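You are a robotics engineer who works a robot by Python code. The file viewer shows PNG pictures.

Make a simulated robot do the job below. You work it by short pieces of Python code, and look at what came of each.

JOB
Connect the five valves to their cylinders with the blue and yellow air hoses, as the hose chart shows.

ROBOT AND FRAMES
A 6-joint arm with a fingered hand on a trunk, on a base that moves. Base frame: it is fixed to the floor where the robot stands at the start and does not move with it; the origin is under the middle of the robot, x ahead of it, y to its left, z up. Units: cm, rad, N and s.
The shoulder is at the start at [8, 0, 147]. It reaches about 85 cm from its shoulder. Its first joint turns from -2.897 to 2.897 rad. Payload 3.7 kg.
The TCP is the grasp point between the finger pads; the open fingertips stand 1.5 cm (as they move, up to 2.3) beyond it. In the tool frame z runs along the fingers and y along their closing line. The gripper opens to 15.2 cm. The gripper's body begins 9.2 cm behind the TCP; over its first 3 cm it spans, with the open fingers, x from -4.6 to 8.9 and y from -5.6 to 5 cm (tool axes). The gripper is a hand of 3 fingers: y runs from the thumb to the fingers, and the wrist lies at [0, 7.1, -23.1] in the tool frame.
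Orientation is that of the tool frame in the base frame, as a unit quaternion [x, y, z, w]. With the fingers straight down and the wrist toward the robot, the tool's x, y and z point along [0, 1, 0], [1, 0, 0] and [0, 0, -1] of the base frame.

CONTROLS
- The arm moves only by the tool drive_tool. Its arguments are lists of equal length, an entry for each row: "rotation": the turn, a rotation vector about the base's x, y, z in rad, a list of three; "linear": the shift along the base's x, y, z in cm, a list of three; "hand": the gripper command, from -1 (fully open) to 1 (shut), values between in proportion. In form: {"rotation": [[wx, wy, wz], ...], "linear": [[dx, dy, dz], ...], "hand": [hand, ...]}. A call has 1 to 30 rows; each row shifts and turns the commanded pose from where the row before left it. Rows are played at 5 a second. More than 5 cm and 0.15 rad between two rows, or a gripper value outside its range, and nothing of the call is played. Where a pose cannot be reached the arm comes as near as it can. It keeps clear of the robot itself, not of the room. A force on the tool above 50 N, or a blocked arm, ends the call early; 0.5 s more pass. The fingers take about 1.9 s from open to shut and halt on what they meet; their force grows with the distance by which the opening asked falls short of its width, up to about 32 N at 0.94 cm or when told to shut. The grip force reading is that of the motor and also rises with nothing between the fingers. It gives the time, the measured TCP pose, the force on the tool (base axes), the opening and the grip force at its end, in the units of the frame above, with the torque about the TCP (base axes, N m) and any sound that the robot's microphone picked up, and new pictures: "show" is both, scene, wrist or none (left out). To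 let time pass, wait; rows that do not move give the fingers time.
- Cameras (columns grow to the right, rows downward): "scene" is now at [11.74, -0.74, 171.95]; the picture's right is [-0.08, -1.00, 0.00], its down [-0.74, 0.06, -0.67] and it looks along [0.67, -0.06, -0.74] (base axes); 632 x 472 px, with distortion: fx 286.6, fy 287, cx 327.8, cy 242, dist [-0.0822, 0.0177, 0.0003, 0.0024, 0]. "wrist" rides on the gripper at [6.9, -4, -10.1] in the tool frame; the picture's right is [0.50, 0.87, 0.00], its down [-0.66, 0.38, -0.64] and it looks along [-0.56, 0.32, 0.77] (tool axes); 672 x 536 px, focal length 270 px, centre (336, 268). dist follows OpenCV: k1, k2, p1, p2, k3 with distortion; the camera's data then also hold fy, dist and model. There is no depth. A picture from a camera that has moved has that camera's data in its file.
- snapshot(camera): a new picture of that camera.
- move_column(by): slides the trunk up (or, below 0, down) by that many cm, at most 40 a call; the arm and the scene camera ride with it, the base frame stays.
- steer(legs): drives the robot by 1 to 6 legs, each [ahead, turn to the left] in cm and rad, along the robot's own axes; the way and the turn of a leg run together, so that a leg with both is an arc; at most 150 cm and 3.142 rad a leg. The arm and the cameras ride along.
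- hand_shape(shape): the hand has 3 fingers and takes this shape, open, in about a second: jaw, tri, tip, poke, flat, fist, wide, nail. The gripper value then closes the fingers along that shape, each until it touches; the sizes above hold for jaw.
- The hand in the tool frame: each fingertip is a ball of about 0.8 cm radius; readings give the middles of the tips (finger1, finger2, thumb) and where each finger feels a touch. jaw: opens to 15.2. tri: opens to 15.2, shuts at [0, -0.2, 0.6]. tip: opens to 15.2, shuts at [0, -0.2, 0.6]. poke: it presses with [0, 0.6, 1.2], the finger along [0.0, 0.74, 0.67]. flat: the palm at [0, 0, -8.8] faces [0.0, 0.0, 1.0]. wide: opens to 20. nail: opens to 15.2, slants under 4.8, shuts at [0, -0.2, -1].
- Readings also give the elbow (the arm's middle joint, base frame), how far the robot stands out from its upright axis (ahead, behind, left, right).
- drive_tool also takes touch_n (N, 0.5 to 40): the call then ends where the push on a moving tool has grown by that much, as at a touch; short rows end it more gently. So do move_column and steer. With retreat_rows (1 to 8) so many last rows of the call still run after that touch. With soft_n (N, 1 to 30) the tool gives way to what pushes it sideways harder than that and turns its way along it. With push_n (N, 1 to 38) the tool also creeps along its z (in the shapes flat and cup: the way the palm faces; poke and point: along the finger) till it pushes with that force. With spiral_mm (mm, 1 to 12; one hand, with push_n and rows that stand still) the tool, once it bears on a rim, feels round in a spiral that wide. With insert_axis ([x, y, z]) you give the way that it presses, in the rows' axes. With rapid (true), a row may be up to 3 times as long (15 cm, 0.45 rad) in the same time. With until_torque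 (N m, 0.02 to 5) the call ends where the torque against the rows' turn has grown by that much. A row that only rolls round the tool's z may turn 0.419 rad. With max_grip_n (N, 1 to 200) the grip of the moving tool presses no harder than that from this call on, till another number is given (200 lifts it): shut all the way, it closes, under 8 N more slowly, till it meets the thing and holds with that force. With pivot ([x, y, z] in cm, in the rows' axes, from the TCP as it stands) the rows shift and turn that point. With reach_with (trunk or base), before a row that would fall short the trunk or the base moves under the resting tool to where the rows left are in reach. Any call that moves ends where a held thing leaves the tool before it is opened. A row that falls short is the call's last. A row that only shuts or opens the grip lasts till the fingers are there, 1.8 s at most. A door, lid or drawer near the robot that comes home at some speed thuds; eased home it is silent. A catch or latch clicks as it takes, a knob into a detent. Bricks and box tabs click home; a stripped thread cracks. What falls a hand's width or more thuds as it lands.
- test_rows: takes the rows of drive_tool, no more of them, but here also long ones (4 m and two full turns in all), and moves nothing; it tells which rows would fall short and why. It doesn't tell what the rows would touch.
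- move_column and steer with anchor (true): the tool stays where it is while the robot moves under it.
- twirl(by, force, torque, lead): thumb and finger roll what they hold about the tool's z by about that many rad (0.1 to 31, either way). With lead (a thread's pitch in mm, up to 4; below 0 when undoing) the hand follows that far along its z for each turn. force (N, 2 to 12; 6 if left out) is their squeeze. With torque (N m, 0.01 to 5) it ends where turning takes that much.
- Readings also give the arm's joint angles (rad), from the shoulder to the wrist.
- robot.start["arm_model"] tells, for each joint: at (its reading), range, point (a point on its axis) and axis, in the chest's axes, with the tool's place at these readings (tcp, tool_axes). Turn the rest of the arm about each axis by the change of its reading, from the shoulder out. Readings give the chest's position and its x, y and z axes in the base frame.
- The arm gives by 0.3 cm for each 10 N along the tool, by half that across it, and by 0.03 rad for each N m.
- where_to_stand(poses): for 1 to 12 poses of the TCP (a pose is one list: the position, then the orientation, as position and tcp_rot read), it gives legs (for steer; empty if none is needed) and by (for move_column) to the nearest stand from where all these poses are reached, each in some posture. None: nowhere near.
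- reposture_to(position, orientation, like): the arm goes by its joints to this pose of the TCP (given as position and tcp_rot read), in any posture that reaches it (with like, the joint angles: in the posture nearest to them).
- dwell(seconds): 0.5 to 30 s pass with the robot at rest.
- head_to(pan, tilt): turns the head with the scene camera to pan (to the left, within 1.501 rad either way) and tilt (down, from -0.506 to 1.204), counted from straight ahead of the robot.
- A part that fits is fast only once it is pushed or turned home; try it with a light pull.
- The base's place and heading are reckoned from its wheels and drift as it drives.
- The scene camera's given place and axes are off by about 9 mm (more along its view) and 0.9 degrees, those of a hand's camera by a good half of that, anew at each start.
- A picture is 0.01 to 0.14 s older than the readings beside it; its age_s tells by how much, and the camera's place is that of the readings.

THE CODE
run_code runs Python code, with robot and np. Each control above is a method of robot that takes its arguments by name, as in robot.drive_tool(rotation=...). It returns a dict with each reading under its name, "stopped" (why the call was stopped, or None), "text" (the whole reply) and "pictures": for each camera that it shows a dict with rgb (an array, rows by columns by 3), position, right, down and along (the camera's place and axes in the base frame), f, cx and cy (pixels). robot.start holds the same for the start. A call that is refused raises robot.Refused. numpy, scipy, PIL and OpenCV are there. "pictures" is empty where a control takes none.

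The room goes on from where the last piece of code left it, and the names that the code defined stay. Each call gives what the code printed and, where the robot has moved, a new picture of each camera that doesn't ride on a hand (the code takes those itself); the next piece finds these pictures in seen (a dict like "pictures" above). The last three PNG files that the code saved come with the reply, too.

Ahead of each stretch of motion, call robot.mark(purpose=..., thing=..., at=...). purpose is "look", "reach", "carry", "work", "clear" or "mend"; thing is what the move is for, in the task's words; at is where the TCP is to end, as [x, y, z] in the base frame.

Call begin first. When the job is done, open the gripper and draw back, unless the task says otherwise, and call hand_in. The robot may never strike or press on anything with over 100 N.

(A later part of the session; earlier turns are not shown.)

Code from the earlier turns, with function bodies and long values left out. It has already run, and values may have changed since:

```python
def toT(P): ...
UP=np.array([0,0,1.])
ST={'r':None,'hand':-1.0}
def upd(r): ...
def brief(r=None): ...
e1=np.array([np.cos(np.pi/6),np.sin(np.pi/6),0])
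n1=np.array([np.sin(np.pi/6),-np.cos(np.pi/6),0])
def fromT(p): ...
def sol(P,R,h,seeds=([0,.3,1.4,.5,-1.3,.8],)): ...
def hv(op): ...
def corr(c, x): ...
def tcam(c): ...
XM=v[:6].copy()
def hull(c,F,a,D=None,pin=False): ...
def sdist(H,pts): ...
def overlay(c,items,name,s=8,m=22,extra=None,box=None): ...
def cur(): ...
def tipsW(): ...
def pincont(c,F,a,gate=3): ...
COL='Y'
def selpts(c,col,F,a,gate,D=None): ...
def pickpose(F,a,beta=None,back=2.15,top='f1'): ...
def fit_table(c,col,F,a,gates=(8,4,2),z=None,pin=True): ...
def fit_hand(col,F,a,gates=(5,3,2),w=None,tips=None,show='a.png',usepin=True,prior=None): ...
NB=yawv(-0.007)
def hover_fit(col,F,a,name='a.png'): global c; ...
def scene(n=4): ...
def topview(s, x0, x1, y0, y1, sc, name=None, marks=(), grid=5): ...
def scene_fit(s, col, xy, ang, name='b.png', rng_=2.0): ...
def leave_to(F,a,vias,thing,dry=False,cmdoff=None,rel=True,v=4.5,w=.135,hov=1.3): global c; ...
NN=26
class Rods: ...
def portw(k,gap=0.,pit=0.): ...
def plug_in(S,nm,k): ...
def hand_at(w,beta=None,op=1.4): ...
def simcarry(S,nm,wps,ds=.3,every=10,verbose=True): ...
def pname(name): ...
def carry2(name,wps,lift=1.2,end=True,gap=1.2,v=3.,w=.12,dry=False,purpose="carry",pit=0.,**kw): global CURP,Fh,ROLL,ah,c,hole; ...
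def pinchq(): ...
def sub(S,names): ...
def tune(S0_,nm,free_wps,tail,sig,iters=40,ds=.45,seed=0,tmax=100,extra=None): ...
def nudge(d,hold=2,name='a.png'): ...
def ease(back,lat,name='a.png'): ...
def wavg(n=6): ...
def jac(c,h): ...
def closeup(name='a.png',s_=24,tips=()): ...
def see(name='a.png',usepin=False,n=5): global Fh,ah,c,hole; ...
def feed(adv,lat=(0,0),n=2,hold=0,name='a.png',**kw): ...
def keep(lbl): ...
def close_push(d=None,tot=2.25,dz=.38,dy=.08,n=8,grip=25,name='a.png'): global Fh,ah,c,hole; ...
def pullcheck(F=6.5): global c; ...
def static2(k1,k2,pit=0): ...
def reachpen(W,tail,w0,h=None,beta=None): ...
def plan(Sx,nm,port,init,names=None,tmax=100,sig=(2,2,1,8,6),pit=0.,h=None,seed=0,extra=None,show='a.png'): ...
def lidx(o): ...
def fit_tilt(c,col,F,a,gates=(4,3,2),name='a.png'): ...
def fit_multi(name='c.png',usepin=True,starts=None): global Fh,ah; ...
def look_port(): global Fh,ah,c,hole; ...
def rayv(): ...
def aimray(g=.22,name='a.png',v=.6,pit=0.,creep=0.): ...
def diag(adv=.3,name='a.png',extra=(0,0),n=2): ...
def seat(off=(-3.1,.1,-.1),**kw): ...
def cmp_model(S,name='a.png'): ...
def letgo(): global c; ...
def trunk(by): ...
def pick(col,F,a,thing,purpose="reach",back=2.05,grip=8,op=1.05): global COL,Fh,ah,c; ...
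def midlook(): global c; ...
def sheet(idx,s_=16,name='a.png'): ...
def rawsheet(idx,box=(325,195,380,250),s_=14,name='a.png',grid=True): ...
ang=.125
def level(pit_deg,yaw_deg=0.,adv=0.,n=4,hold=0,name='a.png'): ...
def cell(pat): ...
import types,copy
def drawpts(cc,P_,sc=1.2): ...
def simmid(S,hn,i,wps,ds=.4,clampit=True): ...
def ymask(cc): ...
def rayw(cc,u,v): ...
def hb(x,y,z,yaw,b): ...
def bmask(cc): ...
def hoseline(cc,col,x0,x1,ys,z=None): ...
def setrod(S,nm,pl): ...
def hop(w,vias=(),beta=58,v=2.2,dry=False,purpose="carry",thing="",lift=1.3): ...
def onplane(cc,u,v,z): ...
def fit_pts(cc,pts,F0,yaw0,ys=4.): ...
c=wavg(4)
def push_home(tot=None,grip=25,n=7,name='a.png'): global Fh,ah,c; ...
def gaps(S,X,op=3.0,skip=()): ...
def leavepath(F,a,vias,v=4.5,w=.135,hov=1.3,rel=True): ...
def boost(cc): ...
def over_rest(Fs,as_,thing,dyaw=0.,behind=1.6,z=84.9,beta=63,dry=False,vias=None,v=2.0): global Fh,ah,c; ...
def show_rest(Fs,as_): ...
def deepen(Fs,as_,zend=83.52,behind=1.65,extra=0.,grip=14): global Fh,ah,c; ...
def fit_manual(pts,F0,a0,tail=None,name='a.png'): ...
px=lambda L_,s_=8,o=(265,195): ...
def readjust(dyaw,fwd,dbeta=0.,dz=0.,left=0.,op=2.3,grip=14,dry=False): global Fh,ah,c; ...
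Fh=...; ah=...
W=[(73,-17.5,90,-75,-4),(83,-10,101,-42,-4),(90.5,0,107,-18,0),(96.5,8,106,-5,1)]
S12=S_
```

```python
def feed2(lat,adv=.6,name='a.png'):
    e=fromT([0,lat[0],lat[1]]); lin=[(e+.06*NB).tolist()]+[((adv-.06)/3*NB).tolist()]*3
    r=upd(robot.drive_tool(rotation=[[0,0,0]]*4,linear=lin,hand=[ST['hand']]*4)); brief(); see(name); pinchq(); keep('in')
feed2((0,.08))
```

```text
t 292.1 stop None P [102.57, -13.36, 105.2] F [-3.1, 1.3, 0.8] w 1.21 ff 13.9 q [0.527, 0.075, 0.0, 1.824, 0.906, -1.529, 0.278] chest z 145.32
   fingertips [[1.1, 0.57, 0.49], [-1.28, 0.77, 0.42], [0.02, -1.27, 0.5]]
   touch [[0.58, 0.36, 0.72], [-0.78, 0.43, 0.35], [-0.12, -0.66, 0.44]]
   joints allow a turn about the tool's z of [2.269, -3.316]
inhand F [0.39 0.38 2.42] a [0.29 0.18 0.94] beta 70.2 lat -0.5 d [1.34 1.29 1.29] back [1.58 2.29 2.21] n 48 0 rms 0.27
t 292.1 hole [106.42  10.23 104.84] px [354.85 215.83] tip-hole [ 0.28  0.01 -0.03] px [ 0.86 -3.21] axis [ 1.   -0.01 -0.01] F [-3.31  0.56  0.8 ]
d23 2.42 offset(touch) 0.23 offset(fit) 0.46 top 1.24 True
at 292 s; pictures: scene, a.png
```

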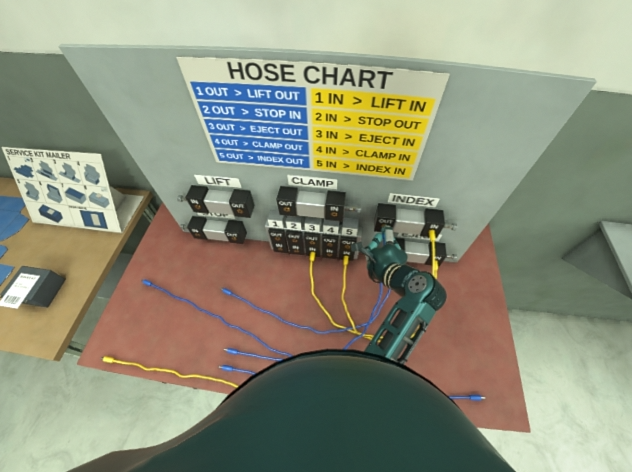

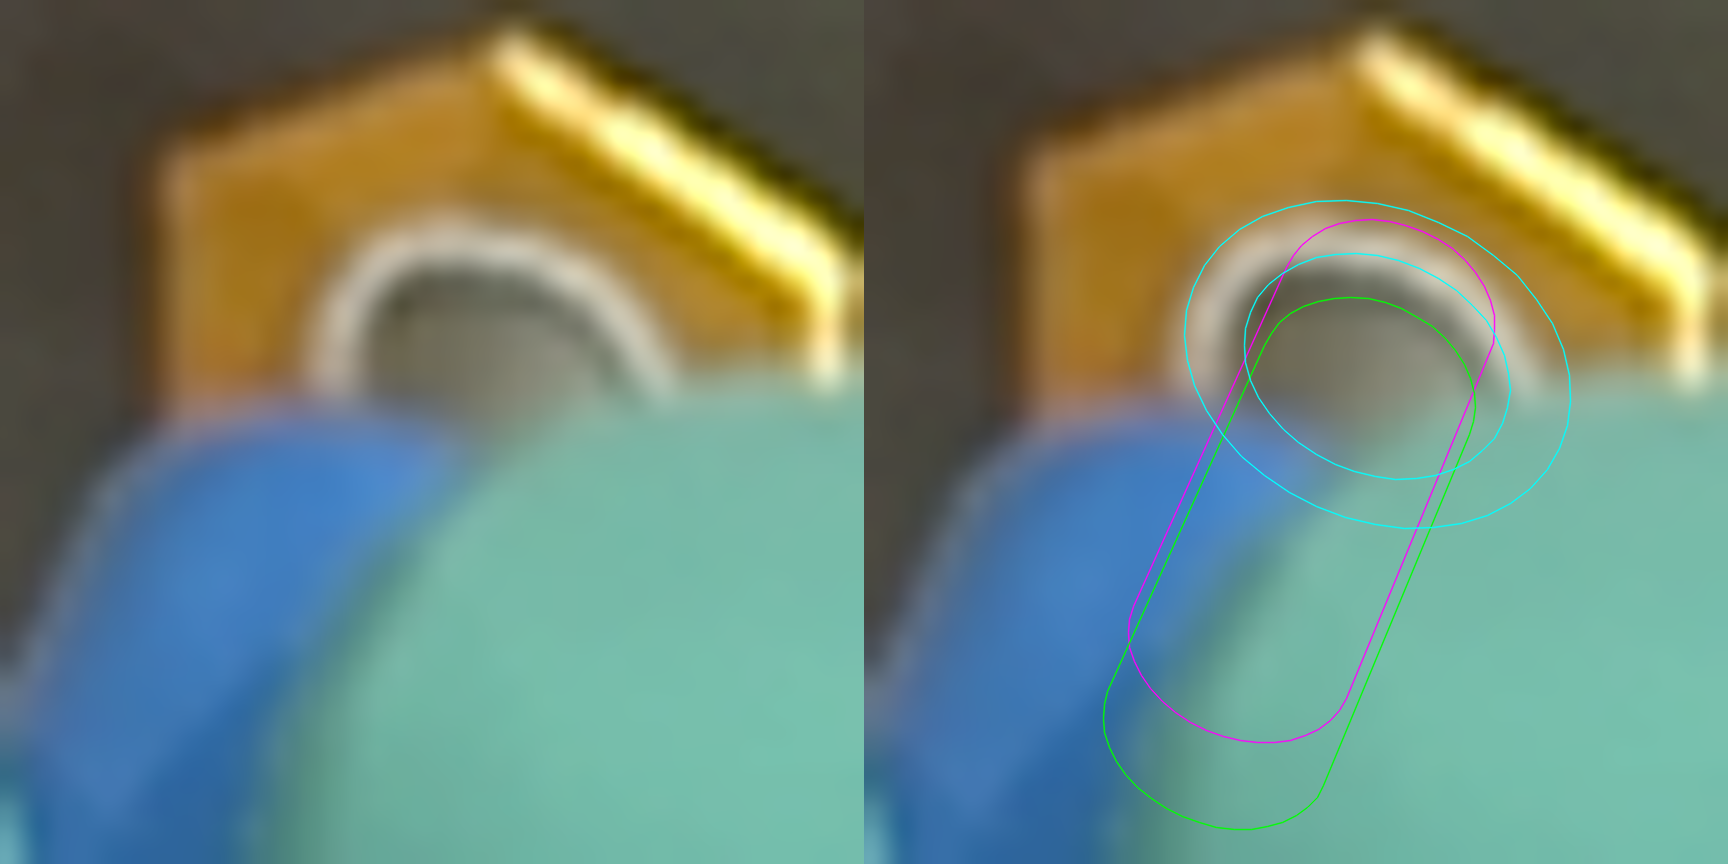

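```python
push_home(); s=scene(); topview(s,58,112,-36,98,11,'b.png');
```

```text
travel 2.02
t 294.3 stop None P [103.74, -13.47, 105.53] F [-18.7, 4.5, -1.0] w 1.44 ff 25.3 q [0.501, 0.113, 0.0, 1.785, 0.894, -1.517, 0.302] chest z 145.28
   mean force [-17.94, 4.32, -2.38]
   fingertips [[0.87, 0.48, 0.36], [-1.22, 0.68, 0.42], [0.02, -1.27, 0.5]]
   touch [[0.49, 0.3, 0.81], [-0.69, 0.38, 0.32], [-0.08, -0.64, 0.44]]
   joints allow a turn about the tool's z of [2.269, -3.316]
   heard snap
inhand F [0.16 0.31 2.26] a [0.17 0.17 0.97] beta 76.4 lat -3.5 d [1.13 1.26 1.27] back [1.69 1.96 2.  ] n 39 0 rms 0.36
tip-hole [ 1.19  0.03 -0.13] axis [ 0.99 -0.06 -0.13] F [-18.45   0.12  -2.38] HEARD snap
t 295.6 stop None P [103.61, -13.64, 105.37] F [4.5, 0.8, -2.7] w 1.36 ff 24.8 q [0.515, 0.094, 0.0, 1.812, 0.902, -1.522, 0.29] chest z 145.4
   mean force [3.49, 0.88, -3.13]
   fingertips [[0.87, 0.48, 0.36], [-1.22, 0.68, 0.42], [0.02, -1.27, 0.5]]
   touch [[0.47, 0.26, 0.65], [-0.76, 0.38, 0.41], [-0.12, -0.71, 0.41]]
   joints allow a turn about the tool's z of [2.269, -3.316]
pull [ 3.2   1.65 -3.13] moved [-0.23 -0.1   0.  ]
at 296 s; pictures: scene, a.png, b.png
```

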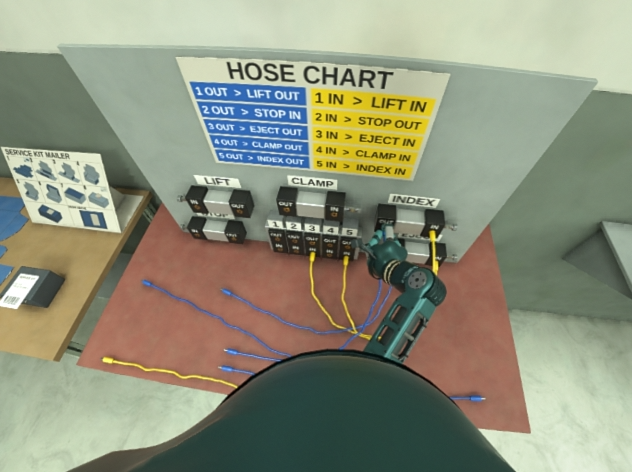

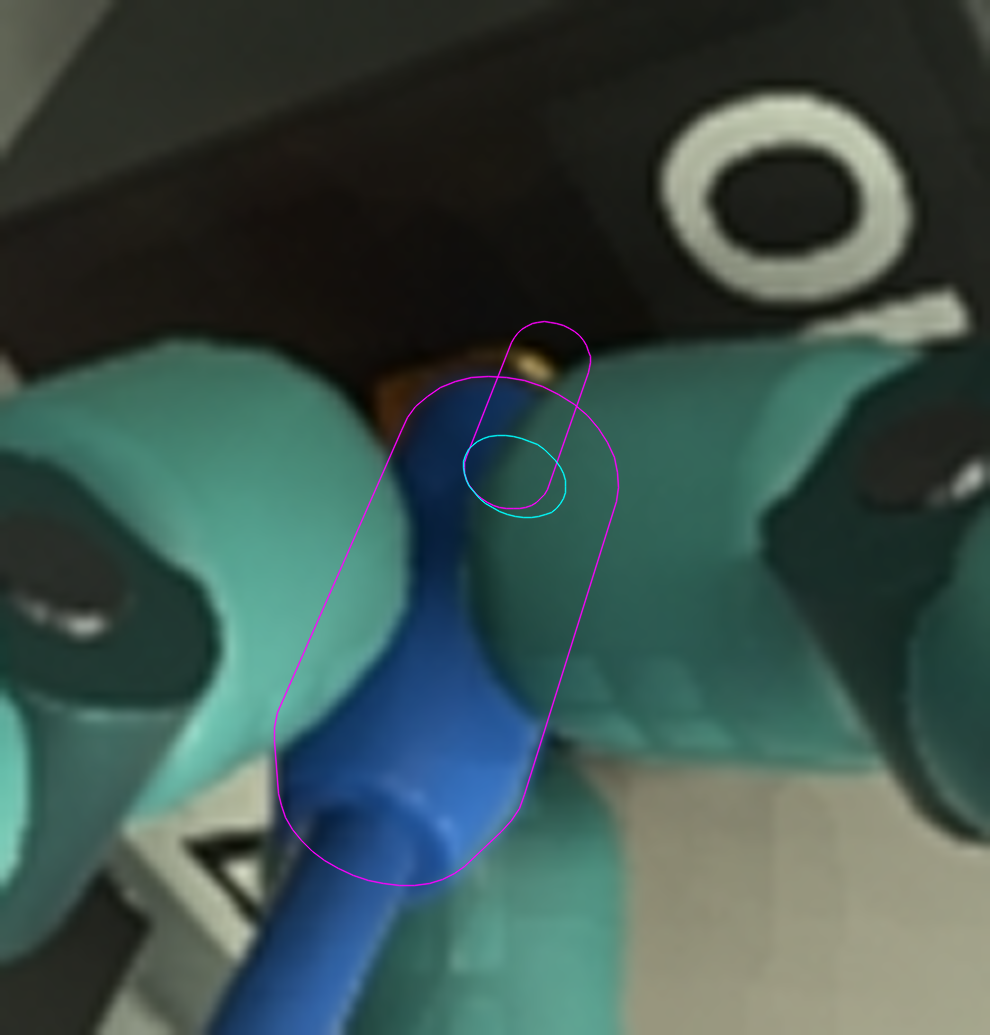

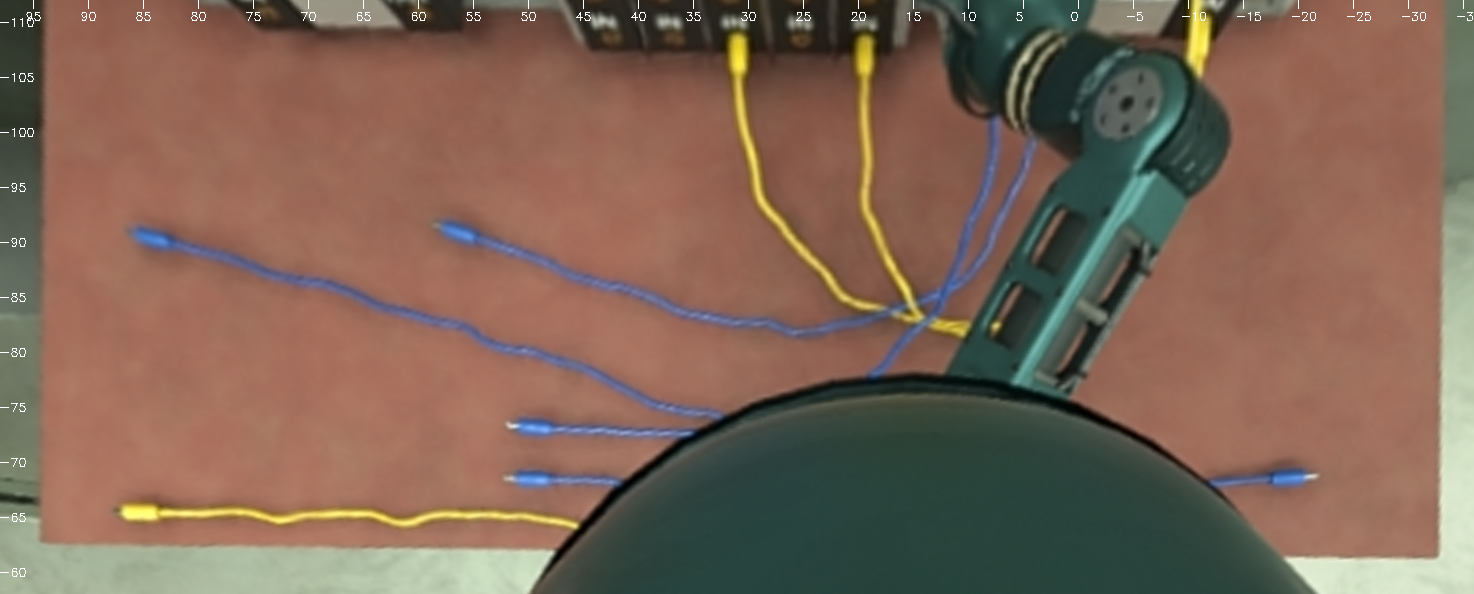

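```python
F2L,a2L=scene_fit(s,'B',(73.3,50.8),87,name=None); F4L,a4L=scene_fit(s,'B',(68.5,51.1),88,name=None); F1L,a1L=scene_fit(s,'B',(91.4,57.3),70,name=None)
sd=([0,.3,1.4,.5,-1.3,.8],[0,0,1.4,1.5,-1.5,-1.5],[0,0,1.6,-.5,-1.3,2],[0,0,1.6,.5,-1.8,-.5])
for h_ in (148,145.3,140,135,130):
    print(h_)
    for nm,(P_,R_) in dict(pick=pickpose(F2L,a2L),rest=hand_at(np.array([68.5,49.5,83.6,88,0]),beta=np.radians(62)),b1=pickpose(F1L,a1L),b1rest=hand_at(np.array([81.8,54,83,72,0]),beta=np.radians(60)),p5=hand_at(portw('5OUT'),beta=np.radians(70)),p3=hand_at(portw('3OUT'),beta=np.radians(70))).items(): print('  ',nm,sol(P_,R_,h_,sd))
print([ (j['range']) for j in robot.start['arm_model']['joints']] if isinstance(robot.start['arm_model'],dict) and 'joints' in robot.start['arm_model'] else robot.start['arm_model'])
```

```text
scene plug [73.27 50.91] 86.4 cost 0.014
scene plug [68.52 51.08] 88.8 cost 0.011
scene plug [91.4  57.76] 71.4 cost 0.038
148
   pick [-0.47 -0.02  1.2   0.71 -1.54 -0.44]
   rest [-0.5  -0.11  1.21  0.83 -1.46 -0.58]
   b1 None
   b1rest [-0.5   0.18  0.85  0.91 -1.24 -0.45]
   p5 [ 0.24 -0.01  1.35  1.   -0.95 -0.03]
   p3 [-0.17 -0.02  1.36  0.85 -0.63  0.31]
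145.3
   pick [-0.47 -0.06  1.36  0.71 -1.63 -0.37]
   rest [-0.5  -0.16  1.37  0.83 -1.54 -0.5 ]
   b1 [-0.46  0.5   0.53  0.82 -1.28 -0.38]
   b1rest [-0.5   0.11  1.07  0.88 -1.33 -0.33]
   p5 [ 0.24 -0.04  1.48  0.94 -1.01  0.08]
   p3 [-0.17 -0.05  1.5   0.75 -0.7   0.44]
140
   pick [-0.47 -0.11  1.62  0.73 -1.79 -0.22]
   rest [-0.5  -0.22  1.64  0.83 -1.68 -0.34]
   b1 [-0.46  0.35  1.02  0.77 -1.52 -0.13]
   b1rest [-0.5   0.04  1.38  0.85 -1.49 -0.14]
   p5 [ 0.24 -0.06  1.71  0.85 -1.14  0.26]
   p3 [-0.17 -0.07  1.72  0.62 -0.86  0.62]
135
   pick [-0.47 -0.13  1.82  0.77 -1.93 -0.09]
   rest [-0.5  -0.25  1.86  0.86 -1.81 -0.2 ]
   b1 [-0.46  0.31  1.28  0.78 -1.67  0.02]
   b1rest [-0.5   0.01  1.6   0.85 -1.62  0.  ]
   p5 [ 0.24 -0.06  1.9   0.8  -1.27  0.41]
   p3 [-0.17 -0.07  1.91  0.54 -1.02  0.75]
130
   pick None
   rest [-0.5  -0.25  2.05  0.9  -1.93 -0.05]
   b1 [-0.46  0.31  1.47  0.8  -1.81  0.16]
   b1rest [-0.5   0.01  1.79  0.86 -1.74  0.15]
   p5 [ 0.24 -0.02  2.06  0.77 -1.41  0.55]
   p3 [-0.17 -0.03  2.07  0.5  -1.19  0.86]
{'at': [0.00035, 0.12968, 0.0, 1.15785, 0.00017, -1.98549, 0.00052], 'range': [[-2.86234, 2.86234], [-1.15192, 2.16421], [0.0, 0.0], [0.03491, 2.56563], [-2.86234, 2.86234], [-2.00713, 0.95993], [-3.00197, 3.00197]], 'point': [[8.0, 0.0, 9.83], [8.0, 0.0, 0.01], [9.32, 0.0, -10.15], [15.89, 0.0, -33.38], [22.95, -0.01, -39.09], [40.04, -0.01, -44.06], [35.54, -0.01, -49.43]], 'axis': [[0.0, 0.0, -1.0], [-0.0004, -1.0, 0.0], [0.0, 0.0, 0.0], [-0.0004, -1.0, 0.0], [0.9602, -0.0004, -0.2794], [-0.0005, -1.0, -0.0002], [-0.6426, 0.0004, -0.7662]], 'slides': [False, False, False, False, False, False, False], 'tcp': [32.97, -0.01, -67.12], 'tool_axes': [[0.0008, 1.0, -0.0001], [1.0, -0.0008, 0.0002], [0.0002, -0.0001, -1.0]]}
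at 296 s; pictures: none, as the robot has not moved
```

```python
vias=[([95,16,109],.15),([85,35,99],.6)]
print(gaps(S12,leavepath(F2L,a2L,vias))); leave_to(F2L,a2L,vias,'',dry=True)
```

```text
[ 1.4  1.2  2.3  4.1  6.   7.4  9.1 11.3 13.4 13.  10.9  8.5  6.4  3.9  2.4  1.4  1.1]
[[  0.52   0.09   1.82   0.9   -1.53   0.29   0.   103.78  10.36 105.53   0.14  21.13]
 [  0.53   0.07   1.84   0.91  -1.54   0.29   0.   103.22  10.41 105.69   0.7   21.29]
 [  0.56   0.04   1.96   0.92  -1.61   0.34   0.   101.29  10.43 107.62   2.63  23.23]
 [  0.58  -0.01   2.06   0.95  -1.75   0.31   0.    98.12  13.25 108.3    5.78  23.99]
 [  0.54  -0.1    2.15   0.98  -1.92   0.2    0.    93.14  19.53 107.14  10.81  22.88]
 [  0.4   -0.17   2.11   0.92  -1.95   0.05   0.    89.51  26.43 103.51  14.64  19.31]
 [  0.19  -0.21   2.03   0.86  -1.93  -0.06   0.    85.78  33.22  99.79  18.18  15.67]
 [ -0.03  -0.21   1.9    0.79  -1.88  -0.15   0.    81.39  39.19  95.52  22.03  11.44]
 [ -0.28  -0.17   1.72   0.75  -1.8   -0.23   0.    76.63  44.7   90.94  22.57   6.9 ]
 [ -0.45  -0.1    1.51   0.72  -1.71  -0.29   0.    73.51  48.32  86.95  22.56   2.94]
 [ -0.47  -0.08   1.42   0.72  -1.66  -0.33   0.    73.14  48.75  85.38  22.57   1.38]
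 [ -0.47  -0.08   1.42   0.72  -1.66  -0.33   0.    73.14  48.75  85.38  22.57   1.38]]
at 296 s; pictures: none, as the robot has not moved
```

```python
leave_to(F2L,a2L,vias,"the left plug of the blue hose from INDEX OUT, for 5 OUT")
F,a=hover_fit('B',F2L,a2L)
F4L,a4L,q_,e_=fit_table(c,'B',F4L,a4L,gates=(14,9,5,3,2)); print('rest',toT(F4L),ang(toT(a4L)),e_,len(q_)); overlay(c,[(F,a),(F4L,a4L,q_)],'b.png',5,45)
```

```text
t 302.1 stop None P [82.23, 30.78, 85.36] F [-1.1, 0.0, -0.1] w 2.63 ff 0.0 q [-0.468, -0.079, 0.0, 1.426, 0.716, -1.663, -0.335] chest z 145.25
   fingertips [[1.8, 1.13, 0.65], [-1.77, 1.09, 0.57], [0.06, -2.18, 0.57]]
   joints allow a turn about the tool's z of [3.316, -2.618]
plug [73.05 51.13 82.56] [0.07 1.   0.  ] 0.57 110
rest [68.37 51.27 82.56] [89.07  0.  ] 0.6294881253547604 194
at 302 s; pictures: scene, c.png, a.png, b.png
```

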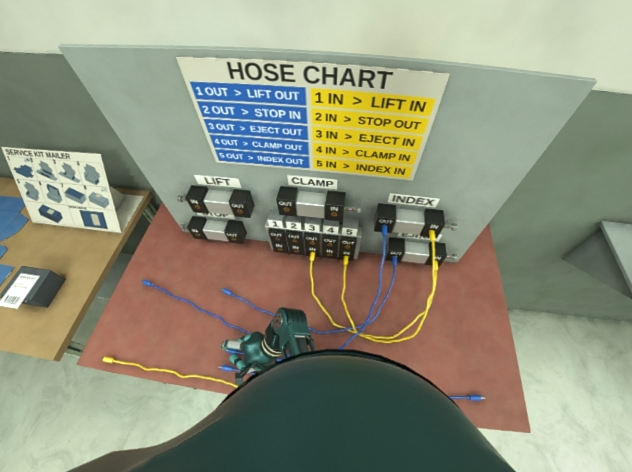

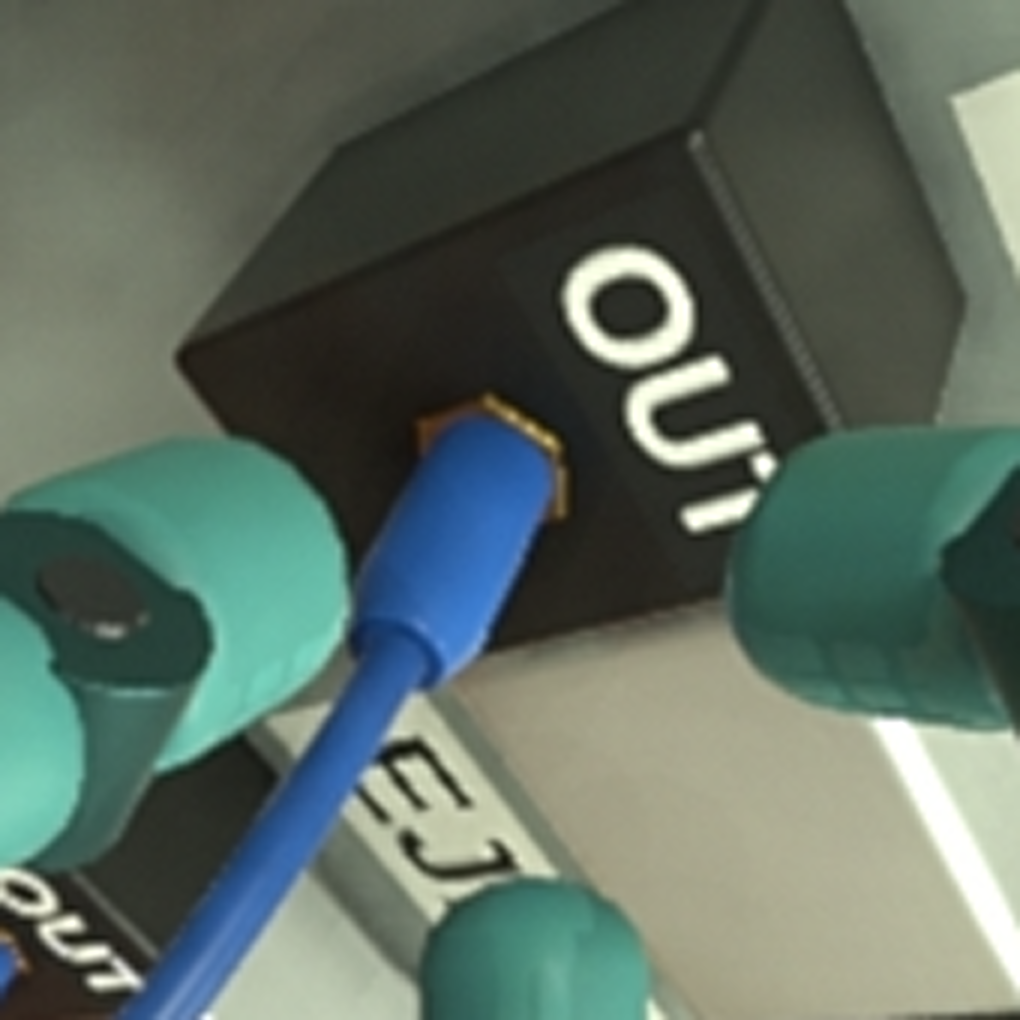

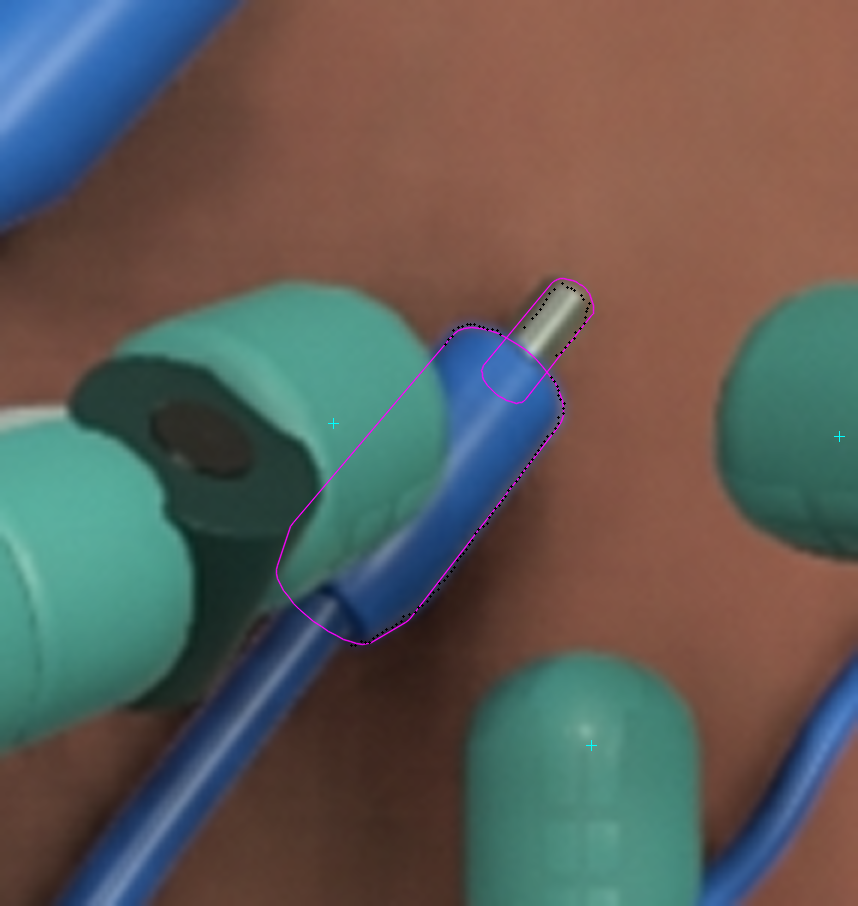

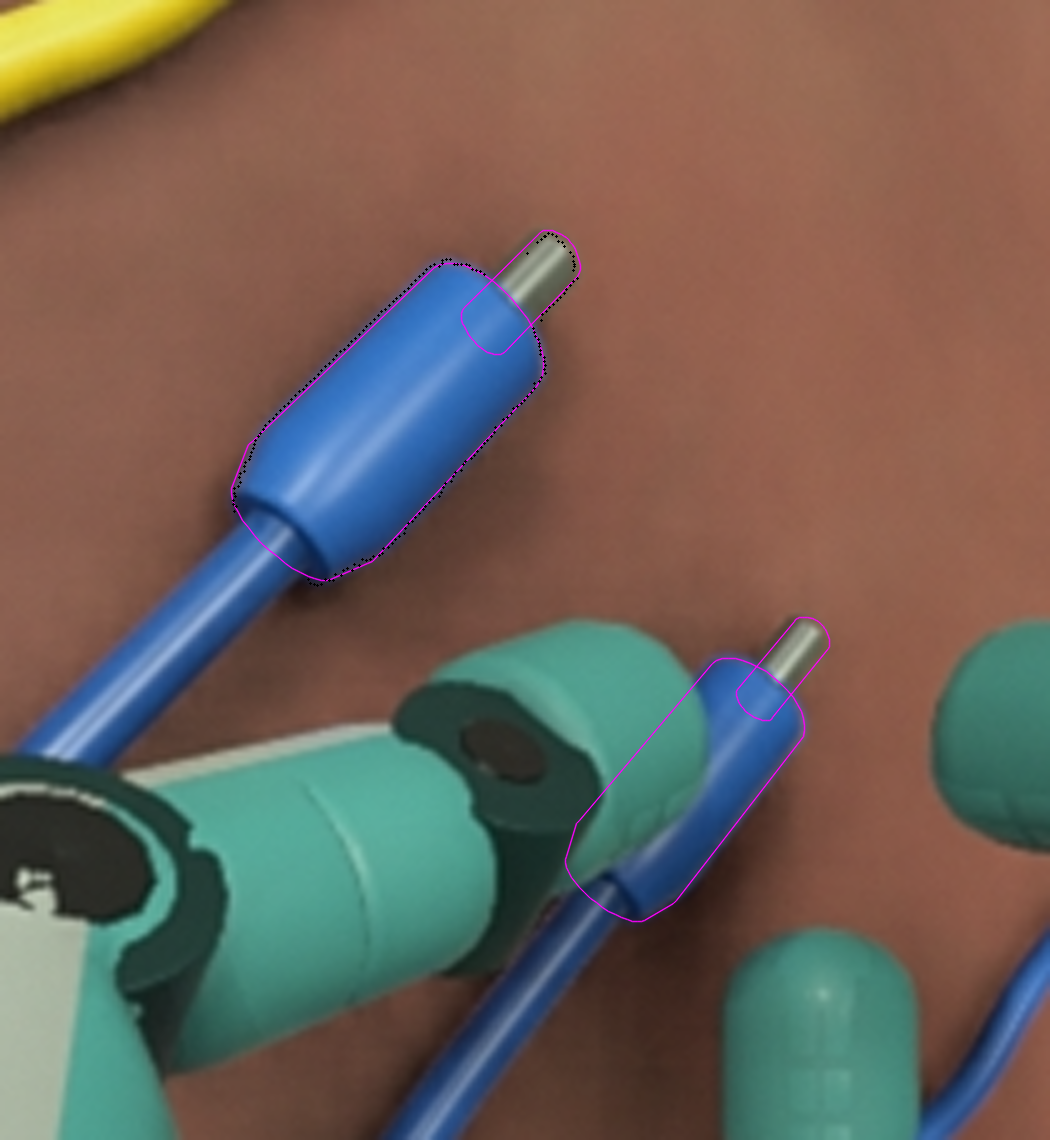

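```python
def natyaw(S,nm,G,y0,z=84.6):
    out=[]
    for yw in (y0-10,y0,y0+10):
        S_=copy.deepcopy(S); F_,a_=S_.pose(nm); w0=np.r_[F_-2*a_,ang(a_)]
        o=simcarry(S_,nm,[tuple(w0+[0,0,1.5,0,3]),(G[0],G[1],z,yw,4),(G[0],G[1],z-.45,yw,2)],verbose=False); out.append(o[-2:,9].mean())
    p_=np.polyfit([y0-10,y0,y0+10],out,1); print('yaw moments',np.round(out),'natural yaw',round(-p_[1]/p_[0],1)); return -p_[1]/p_[0]
h_=S12.names.index('B2'); print(S12.x[h_*NN:h_*NN+12].round(1).tolist())
xb=S12.x[h_*NN:(h_+1)*NN].copy()
setrod(S12,'B2',[(73.05,51.13),(72.8,44),(72.5,36),(73,28,82.8)]+[tuple(p_) for p_ in xb[11:]])
for i_ in range(4): S12.step()
print(S12.pose('B2L')[0],ang(S12.pose('B2L')[1]))
natyaw(S12,'B2L',toT(F4L-1.65*a4L),95)
```

```text
[[73.7, 51.6, 82.6], [73.2, 48.8, 82.5], [72.7, 46.0, 82.4], [72.3, 43.1, 82.3], [71.9, 40.3, 82.2], [71.8, 37.4, 82.2], [71.9, 34.6, 82.3], [72.2, 31.8, 82.5], [72.9, 29.0, 82.9], [73.8, 26.4, 83.3], [75.0, 23.9, 84.0], [76.5, 21.6, 84.9]]
B2 len 70.9
[73.03 51.18 82.58] [83.59  2.1 ]
yaw moments [139.  46. -47.] natural yaw 99.9
at 302 s; pictures: none, as the robot has not moved
```

```python
pick('B',F,a,"the left plug of the blue hose from INDEX OUT, for 5 OUT",back=2.0)
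over_rest(F4L,a4L,"the blue plug: rest it on the sleeve beside it for a firm grip",dyaw=7,beta=62)
```

```text
t 304.0 stop None P [82.26, 31.24, 83.68] F [-1.0, -0.5, 10.1] w 2.0 ff 7.7 q [-0.483, -0.051, 0.0, 1.323, 0.728, -1.597, -0.365] chest z 145.48
   mean force [-1.1, 0.04, 10.27]
   fingertips [[0.52, 0.28, 0.13], [-1.14, 0.67, 0.32], [0.0, -1.39, 0.37]]
   touch [None, [-1.1, 0.22, 0.51], [-0.39, -1.19, 0.83]]
   joints allow a turn about the tool's z of [3.142, -2.443]
tips [[72.96, 49.66, 84.13], [74.08, 49.01, 83.01], [71.73, 49.19, 82.95]]
inhand F [0.1  0.13 2.14] a [0.47 0.32 0.82] beta 55.1 lat -2.3 d [1.51 1.23 1.23] back [1.4  1.91 1.99] n 40 20 rms 0.36
d23 2.35 offset(touch) -0.36 offset(fit) -0.35 top 0.59 False
t 305.8 stop None P [77.94, 32.72, 85.92] F [0.4, -1.0, 0.1] w 1.82 ff 6.6 q [-0.497, -0.101, 0.0, 1.375, 0.775, -1.681, -0.541] chest z 145.17
   fingertips [[0.58, 0.43, 0.25], [-1.24, 0.67, 0.45], [-0.04, -1.5, 0.53]]
   touch [None, [-1.07, 0.13, 0.64], [-0.35, -1.13, 0.59]]
   joints allow a turn about the tool's z of [3.665, -2.269]
inhand F [0.06 0.1  2.3 ] a [0.48 0.34 0.81] beta 54.2 lat -3.0 d [1.7  1.3  1.28] back [1.3  1.93 2.02] n 49 24 rms 0.49
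d23 2.48 offset(touch) -0.16 offset(fit) -0.36 top 0.72 False
pinch [68.28 49.48 84.61] [92.81  7.42] rest is left by -0.06 behind its front 1.79 tips z [85.03 84.95]
at 306 s; pictures: scene, c.png, a.png
```

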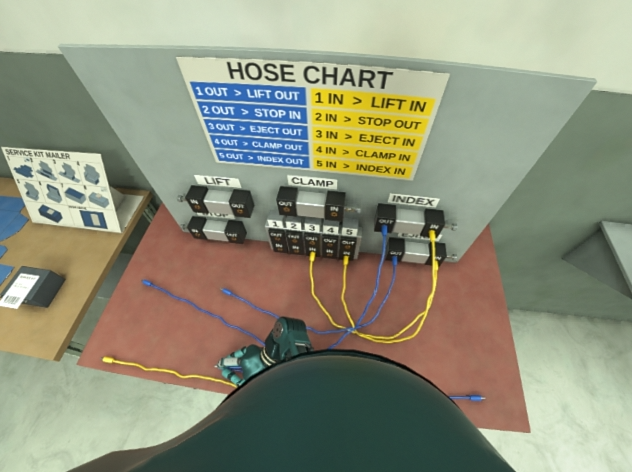

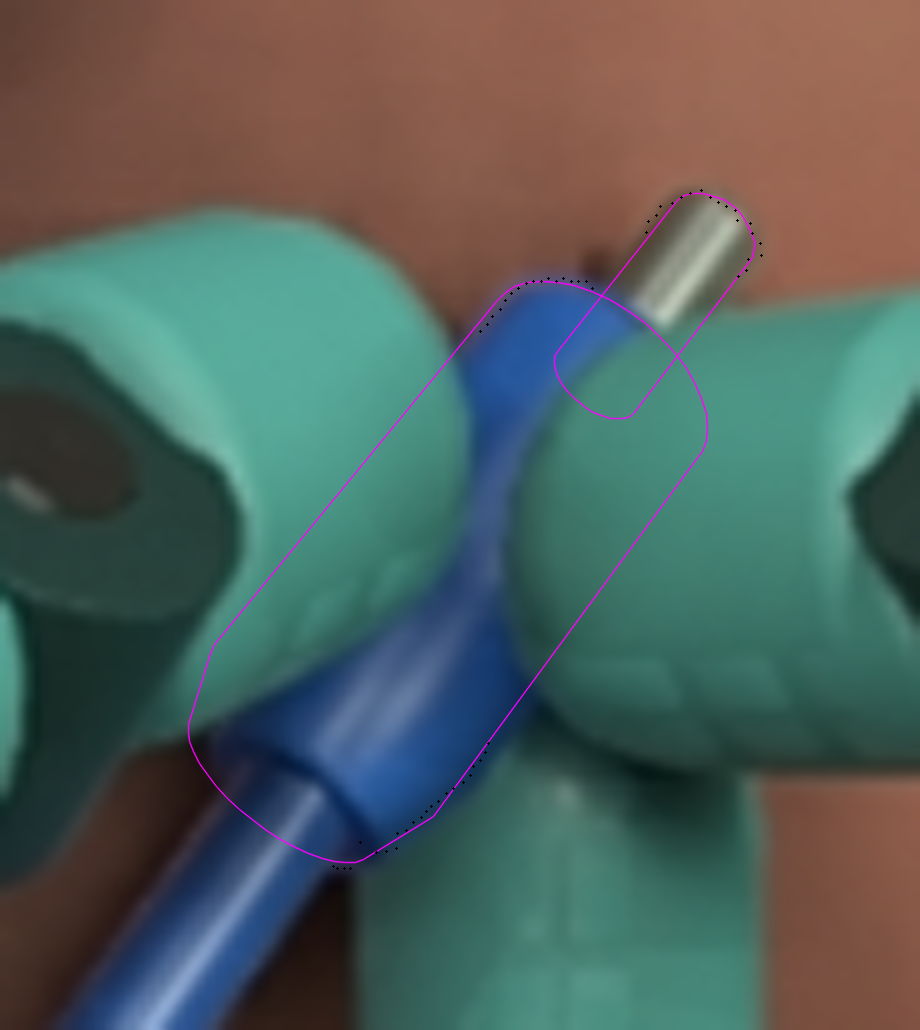

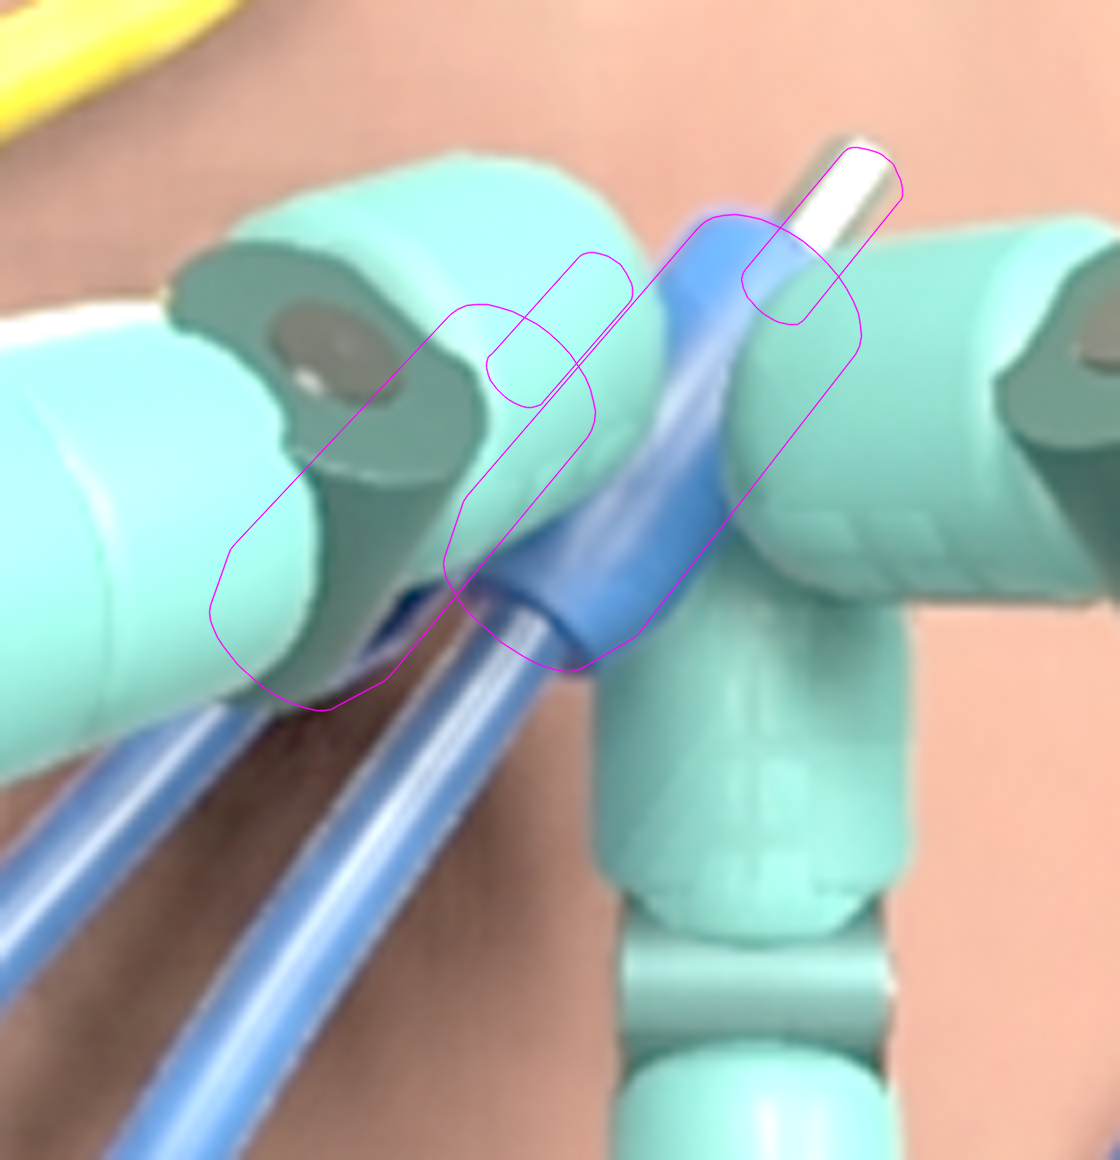

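```python
def fit_tripod(name='a.png'):
    global Fh,ah
    import io,contextlib
    best=None; cam=corr(tcam(ST['w']),XM)
    for d_ in (-.15,.15):
      for b_ in (62,70):
        for l_ in (-7,0,7):
            a0=np.cos(np.radians(b_))*e1+np.sin(np.radians(b_))*np.array([0,0,1.])+np.radians(l_)*n1; a0/=np.linalg.norm(a0); F0=np.array([0,0,.55])+(1.8+d_)*a0-.1*e1
            with contextlib.redirect_stdout(io.StringIO()): F1,a1=fit_hand(COL,F0,a0,gates=(4,3,2),show=None,prior=.25)
            q=selpts(cam,COL,F1,a1,2); sc=((np.abs(sdist(hull(cam,F1,a1)[1],q))<.7).sum() if len(q) else 0)+len(pincont(cam,F1,a1,2))
            if best is None or sc>best[0]: best=(sc,F1,a1)
    Fh,ah=fit_hand(COL,best[1],best[2],gates=(2,),show=None,prior=.25); P,R=cur(); pinchq(); print('world',toT(P+R@Fh),ang(toT(R@ah)))
    overlay(boost(c),[(P+R@Fh,R@ah)],name,8,box=(265,195,390,325))
def deepen(Fs,as_,zend=83.52,behind=1.65,extra=0.,grip=14,fwd=.15,slide=.62):
    global c,Fh,ah
    P,R=cur(); G=P+R@(Fh-2.1*ah); l_=np.cross(UP,as_); d=((Fs-G)@l_+extra)*l_+(0 if behind is None else ((Fs-G)@as_-behind))*as_
    dz=zend-tipsW()[1:,2].mean(); top=dz+slide
    lin=[(d+UP*top*.45).tolist(),(UP*top*.55).tolist(),[0,0,-slide/2],(fwd*as_-UP*slide/2).tolist(),[0,0,0],[0,0,0],[0,0,0]]
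    r=upd(robot.drive_tool(rotation=[[0,0,0]]*7,linear=lin,hand=[ST['hand']]*2+[hv(2.1)]*3+[1.,1.],max_grip_n=grip)); ST['hand']=1.; brief(); c=wavg(4)
    fit_tripod(); keep('tripod')
deepen(F4L,a4L,zend=83.62,extra=.05)
```

```text
t 307.8 stop None P [77.93, 32.94, 84.64] F [0.2, -0.8, 3.7] w 1.85 ff 10.6 q [-0.506, -0.077, 0.0, 1.295, 0.778, -1.634, -0.574] chest z 145.29
   mean force [0.23, -1.39, 4.56]
   fingertips [[0.88, 0.56, 0.27], [-1.24, 0.67, 0.45], [0.01, -1.64, 0.49]]
   touch [[0.5, 0.32, 0.96], [-0.88, 0.2, 0.41], [-0.32, -1.0, 0.41]]
   joints allow a turn about the tool's z of [3.665, -2.269]
inhand F [0.42 0.2  2.12] a [0.39 0.27 0.88] beta 62.1 lat -2.2 d [1.38 1.35 1.35] back [1.36 1.99 2.09] n 51 19 rms 0.46
d23 2.63 offset(touch) 0.08 offset(fit) 0.33 top 1.04 True
world [68.11 51.87 84.07] [93.58 -0.23]
at 308 s; pictures: scene, a.png
```

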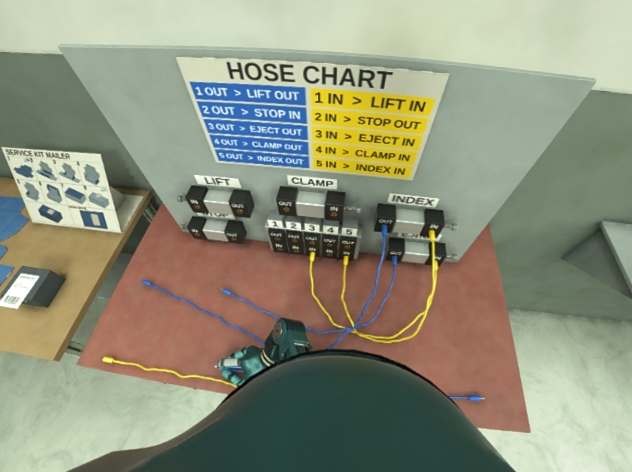

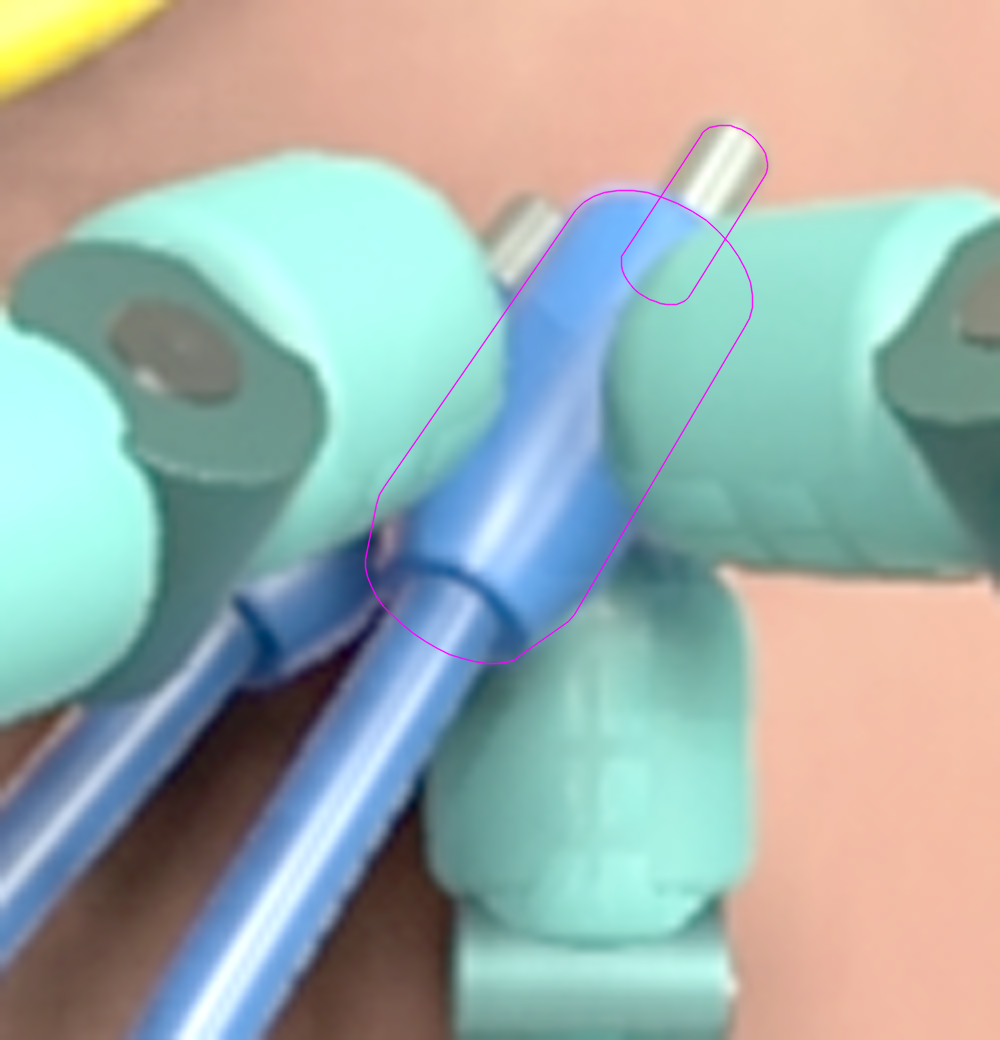

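```python
def torest(S,nm,G,yw):
    S_=copy.deepcopy(S); F_,a_=S_.pose(nm); w0=np.r_[F_-2*a_,ang(a_)]
    simcarry(S_,nm,[tuple(w0+[0,0,2,0,3]),(G[0],G[1],84.6,yw,0),(G[0],G[1],84.1,yw,0),(G[0],G[1],85.6,yw,0)],verbose=False); return S_
def trycarry(S,nm,port,W,lead=3.,every=14,v=3.8):
    S_=copy.deepcopy(S); o=simcarry(S_,nm,W+[portw(port,lead,1),portw(port,0,0)],every=every); plug_in(S_,nm,port); S_.draw('a.png',o[:,:3])
    print({k+e:np.r_[S_.pose(k+e)[0],ang(S_.pose(k+e)[1])[0]].round(0).tolist() for k in S_.names for e in 'LR' if S_.end(k+e)[0] not in S_.fix})
    carry2(port,W+[portw(port,lead,1)],lift=1.5,v=v,gap=1.4,dry=True); return S_
S13a=torest(S12,'B2L',(68.3,49.8),94)
W=[(74,48,89,76,0),(85,37,93.5,40,0),(95,23.5,93.3,6,1)]
S13=trycarry(S13a,'B2L','5OUT',W)
```

```text
x    y    z  yaw pit | axial left up  Mnose Myaw gap_mm
[[  69   50   86   93    0    2    1  -32  189   63   20]
 [  72   49   88   82    0    2    1  -38  272   86   43]
 [  75   47   90   72    0    5    3  -39  308   75   63]
 [  78   44   91   63    0    6    6  -40  336   56   73]
 [  81   41   92   53    0    6    9  -40  356   36   85]
 [  84   38   93   44    0    7   13  -39  365   -4   96]
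 [  86   35   93   35    0    7   17  -37  363  -44   98]
 [  89   32   93   27    0    6   20  -36  356  -75   90]
 [  91   28   93   18    1    5   22  -36  353  -98   81]
 [  94   25   93   10    1    3   24  -37  354 -116   80]
 [  97   22   93    4    1    4   24  -39  365 -127   63]
 [ 100   20   92    0    1    3   22  -43  376 -114   52]
 [ 103   20   92    0    0    1   18  -45  374  -93   49]]
{'B1L': [88.0, 58.0, 83.0, 72.0], 'B3L': [91.0, 86.0, 83.0, 72.0], 'B3R': [69.0, 18.0, 83.0, -107.0], 'B4L': [68.0, 51.0, 83.0, 89.0], 'B4R': [68.0, -20.0, 83.0, -90.0], 'Y3L': [65.0, 87.0, 83.0, 89.0], 'Y3R': [63.0, 15.0, 83.0, -91.0]}
[[ -0.51  -0.07   1.28   0.78  -1.63  -0.58   0.    68.37  49.79  84.45  24.43   1.02]
 [ -0.51  -0.08   1.32   0.78  -1.65  -0.56   0.    68.37  49.79  85.13  24.43   1.69]
 [ -0.47  -0.12   1.42   0.8   -1.68  -0.49   0.    69.76  49.33  86.87  24.33   3.43]
 [ -0.36  -0.17   1.56   0.84  -1.67  -0.35   0.    73.64  47.68  89.2   24.29   5.75]
 [ -0.21  -0.23   1.68   0.87  -1.66  -0.25   0.    77.71  44.24  91.06  24.73   7.62]
 [ -0.06  -0.26   1.78   0.88  -1.63  -0.15   0.    81.72  40.19  92.71  22.93   9.27]
 [  0.06  -0.27   1.83   0.89  -1.57  -0.05   0.    85.67  35.8   93.88  19.03  10.43]
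 [  0.17  -0.26   1.82   0.89  -1.48   0.02   0.    89.53  30.7   93.99  15.06  10.54]
 [  0.24  -0.22   1.78   0.88  -1.35   0.12   0.    93.43  25.49  93.86  11.09  10.42]
 [  0.28  -0.12   1.66   0.87  -1.24   0.19   0.    98.09  21.04  93.15   6.41   9.71]
 [  0.27  -0.03   1.55   0.85  -1.2    0.22   0.   101.25  19.43  92.72   3.25   9.27]
 [  0.27  -0.01   1.54   0.85  -1.2    0.23   0.   101.64  19.43  92.75   2.86   9.3 ]]
at 308 s; pictures: a.png
```

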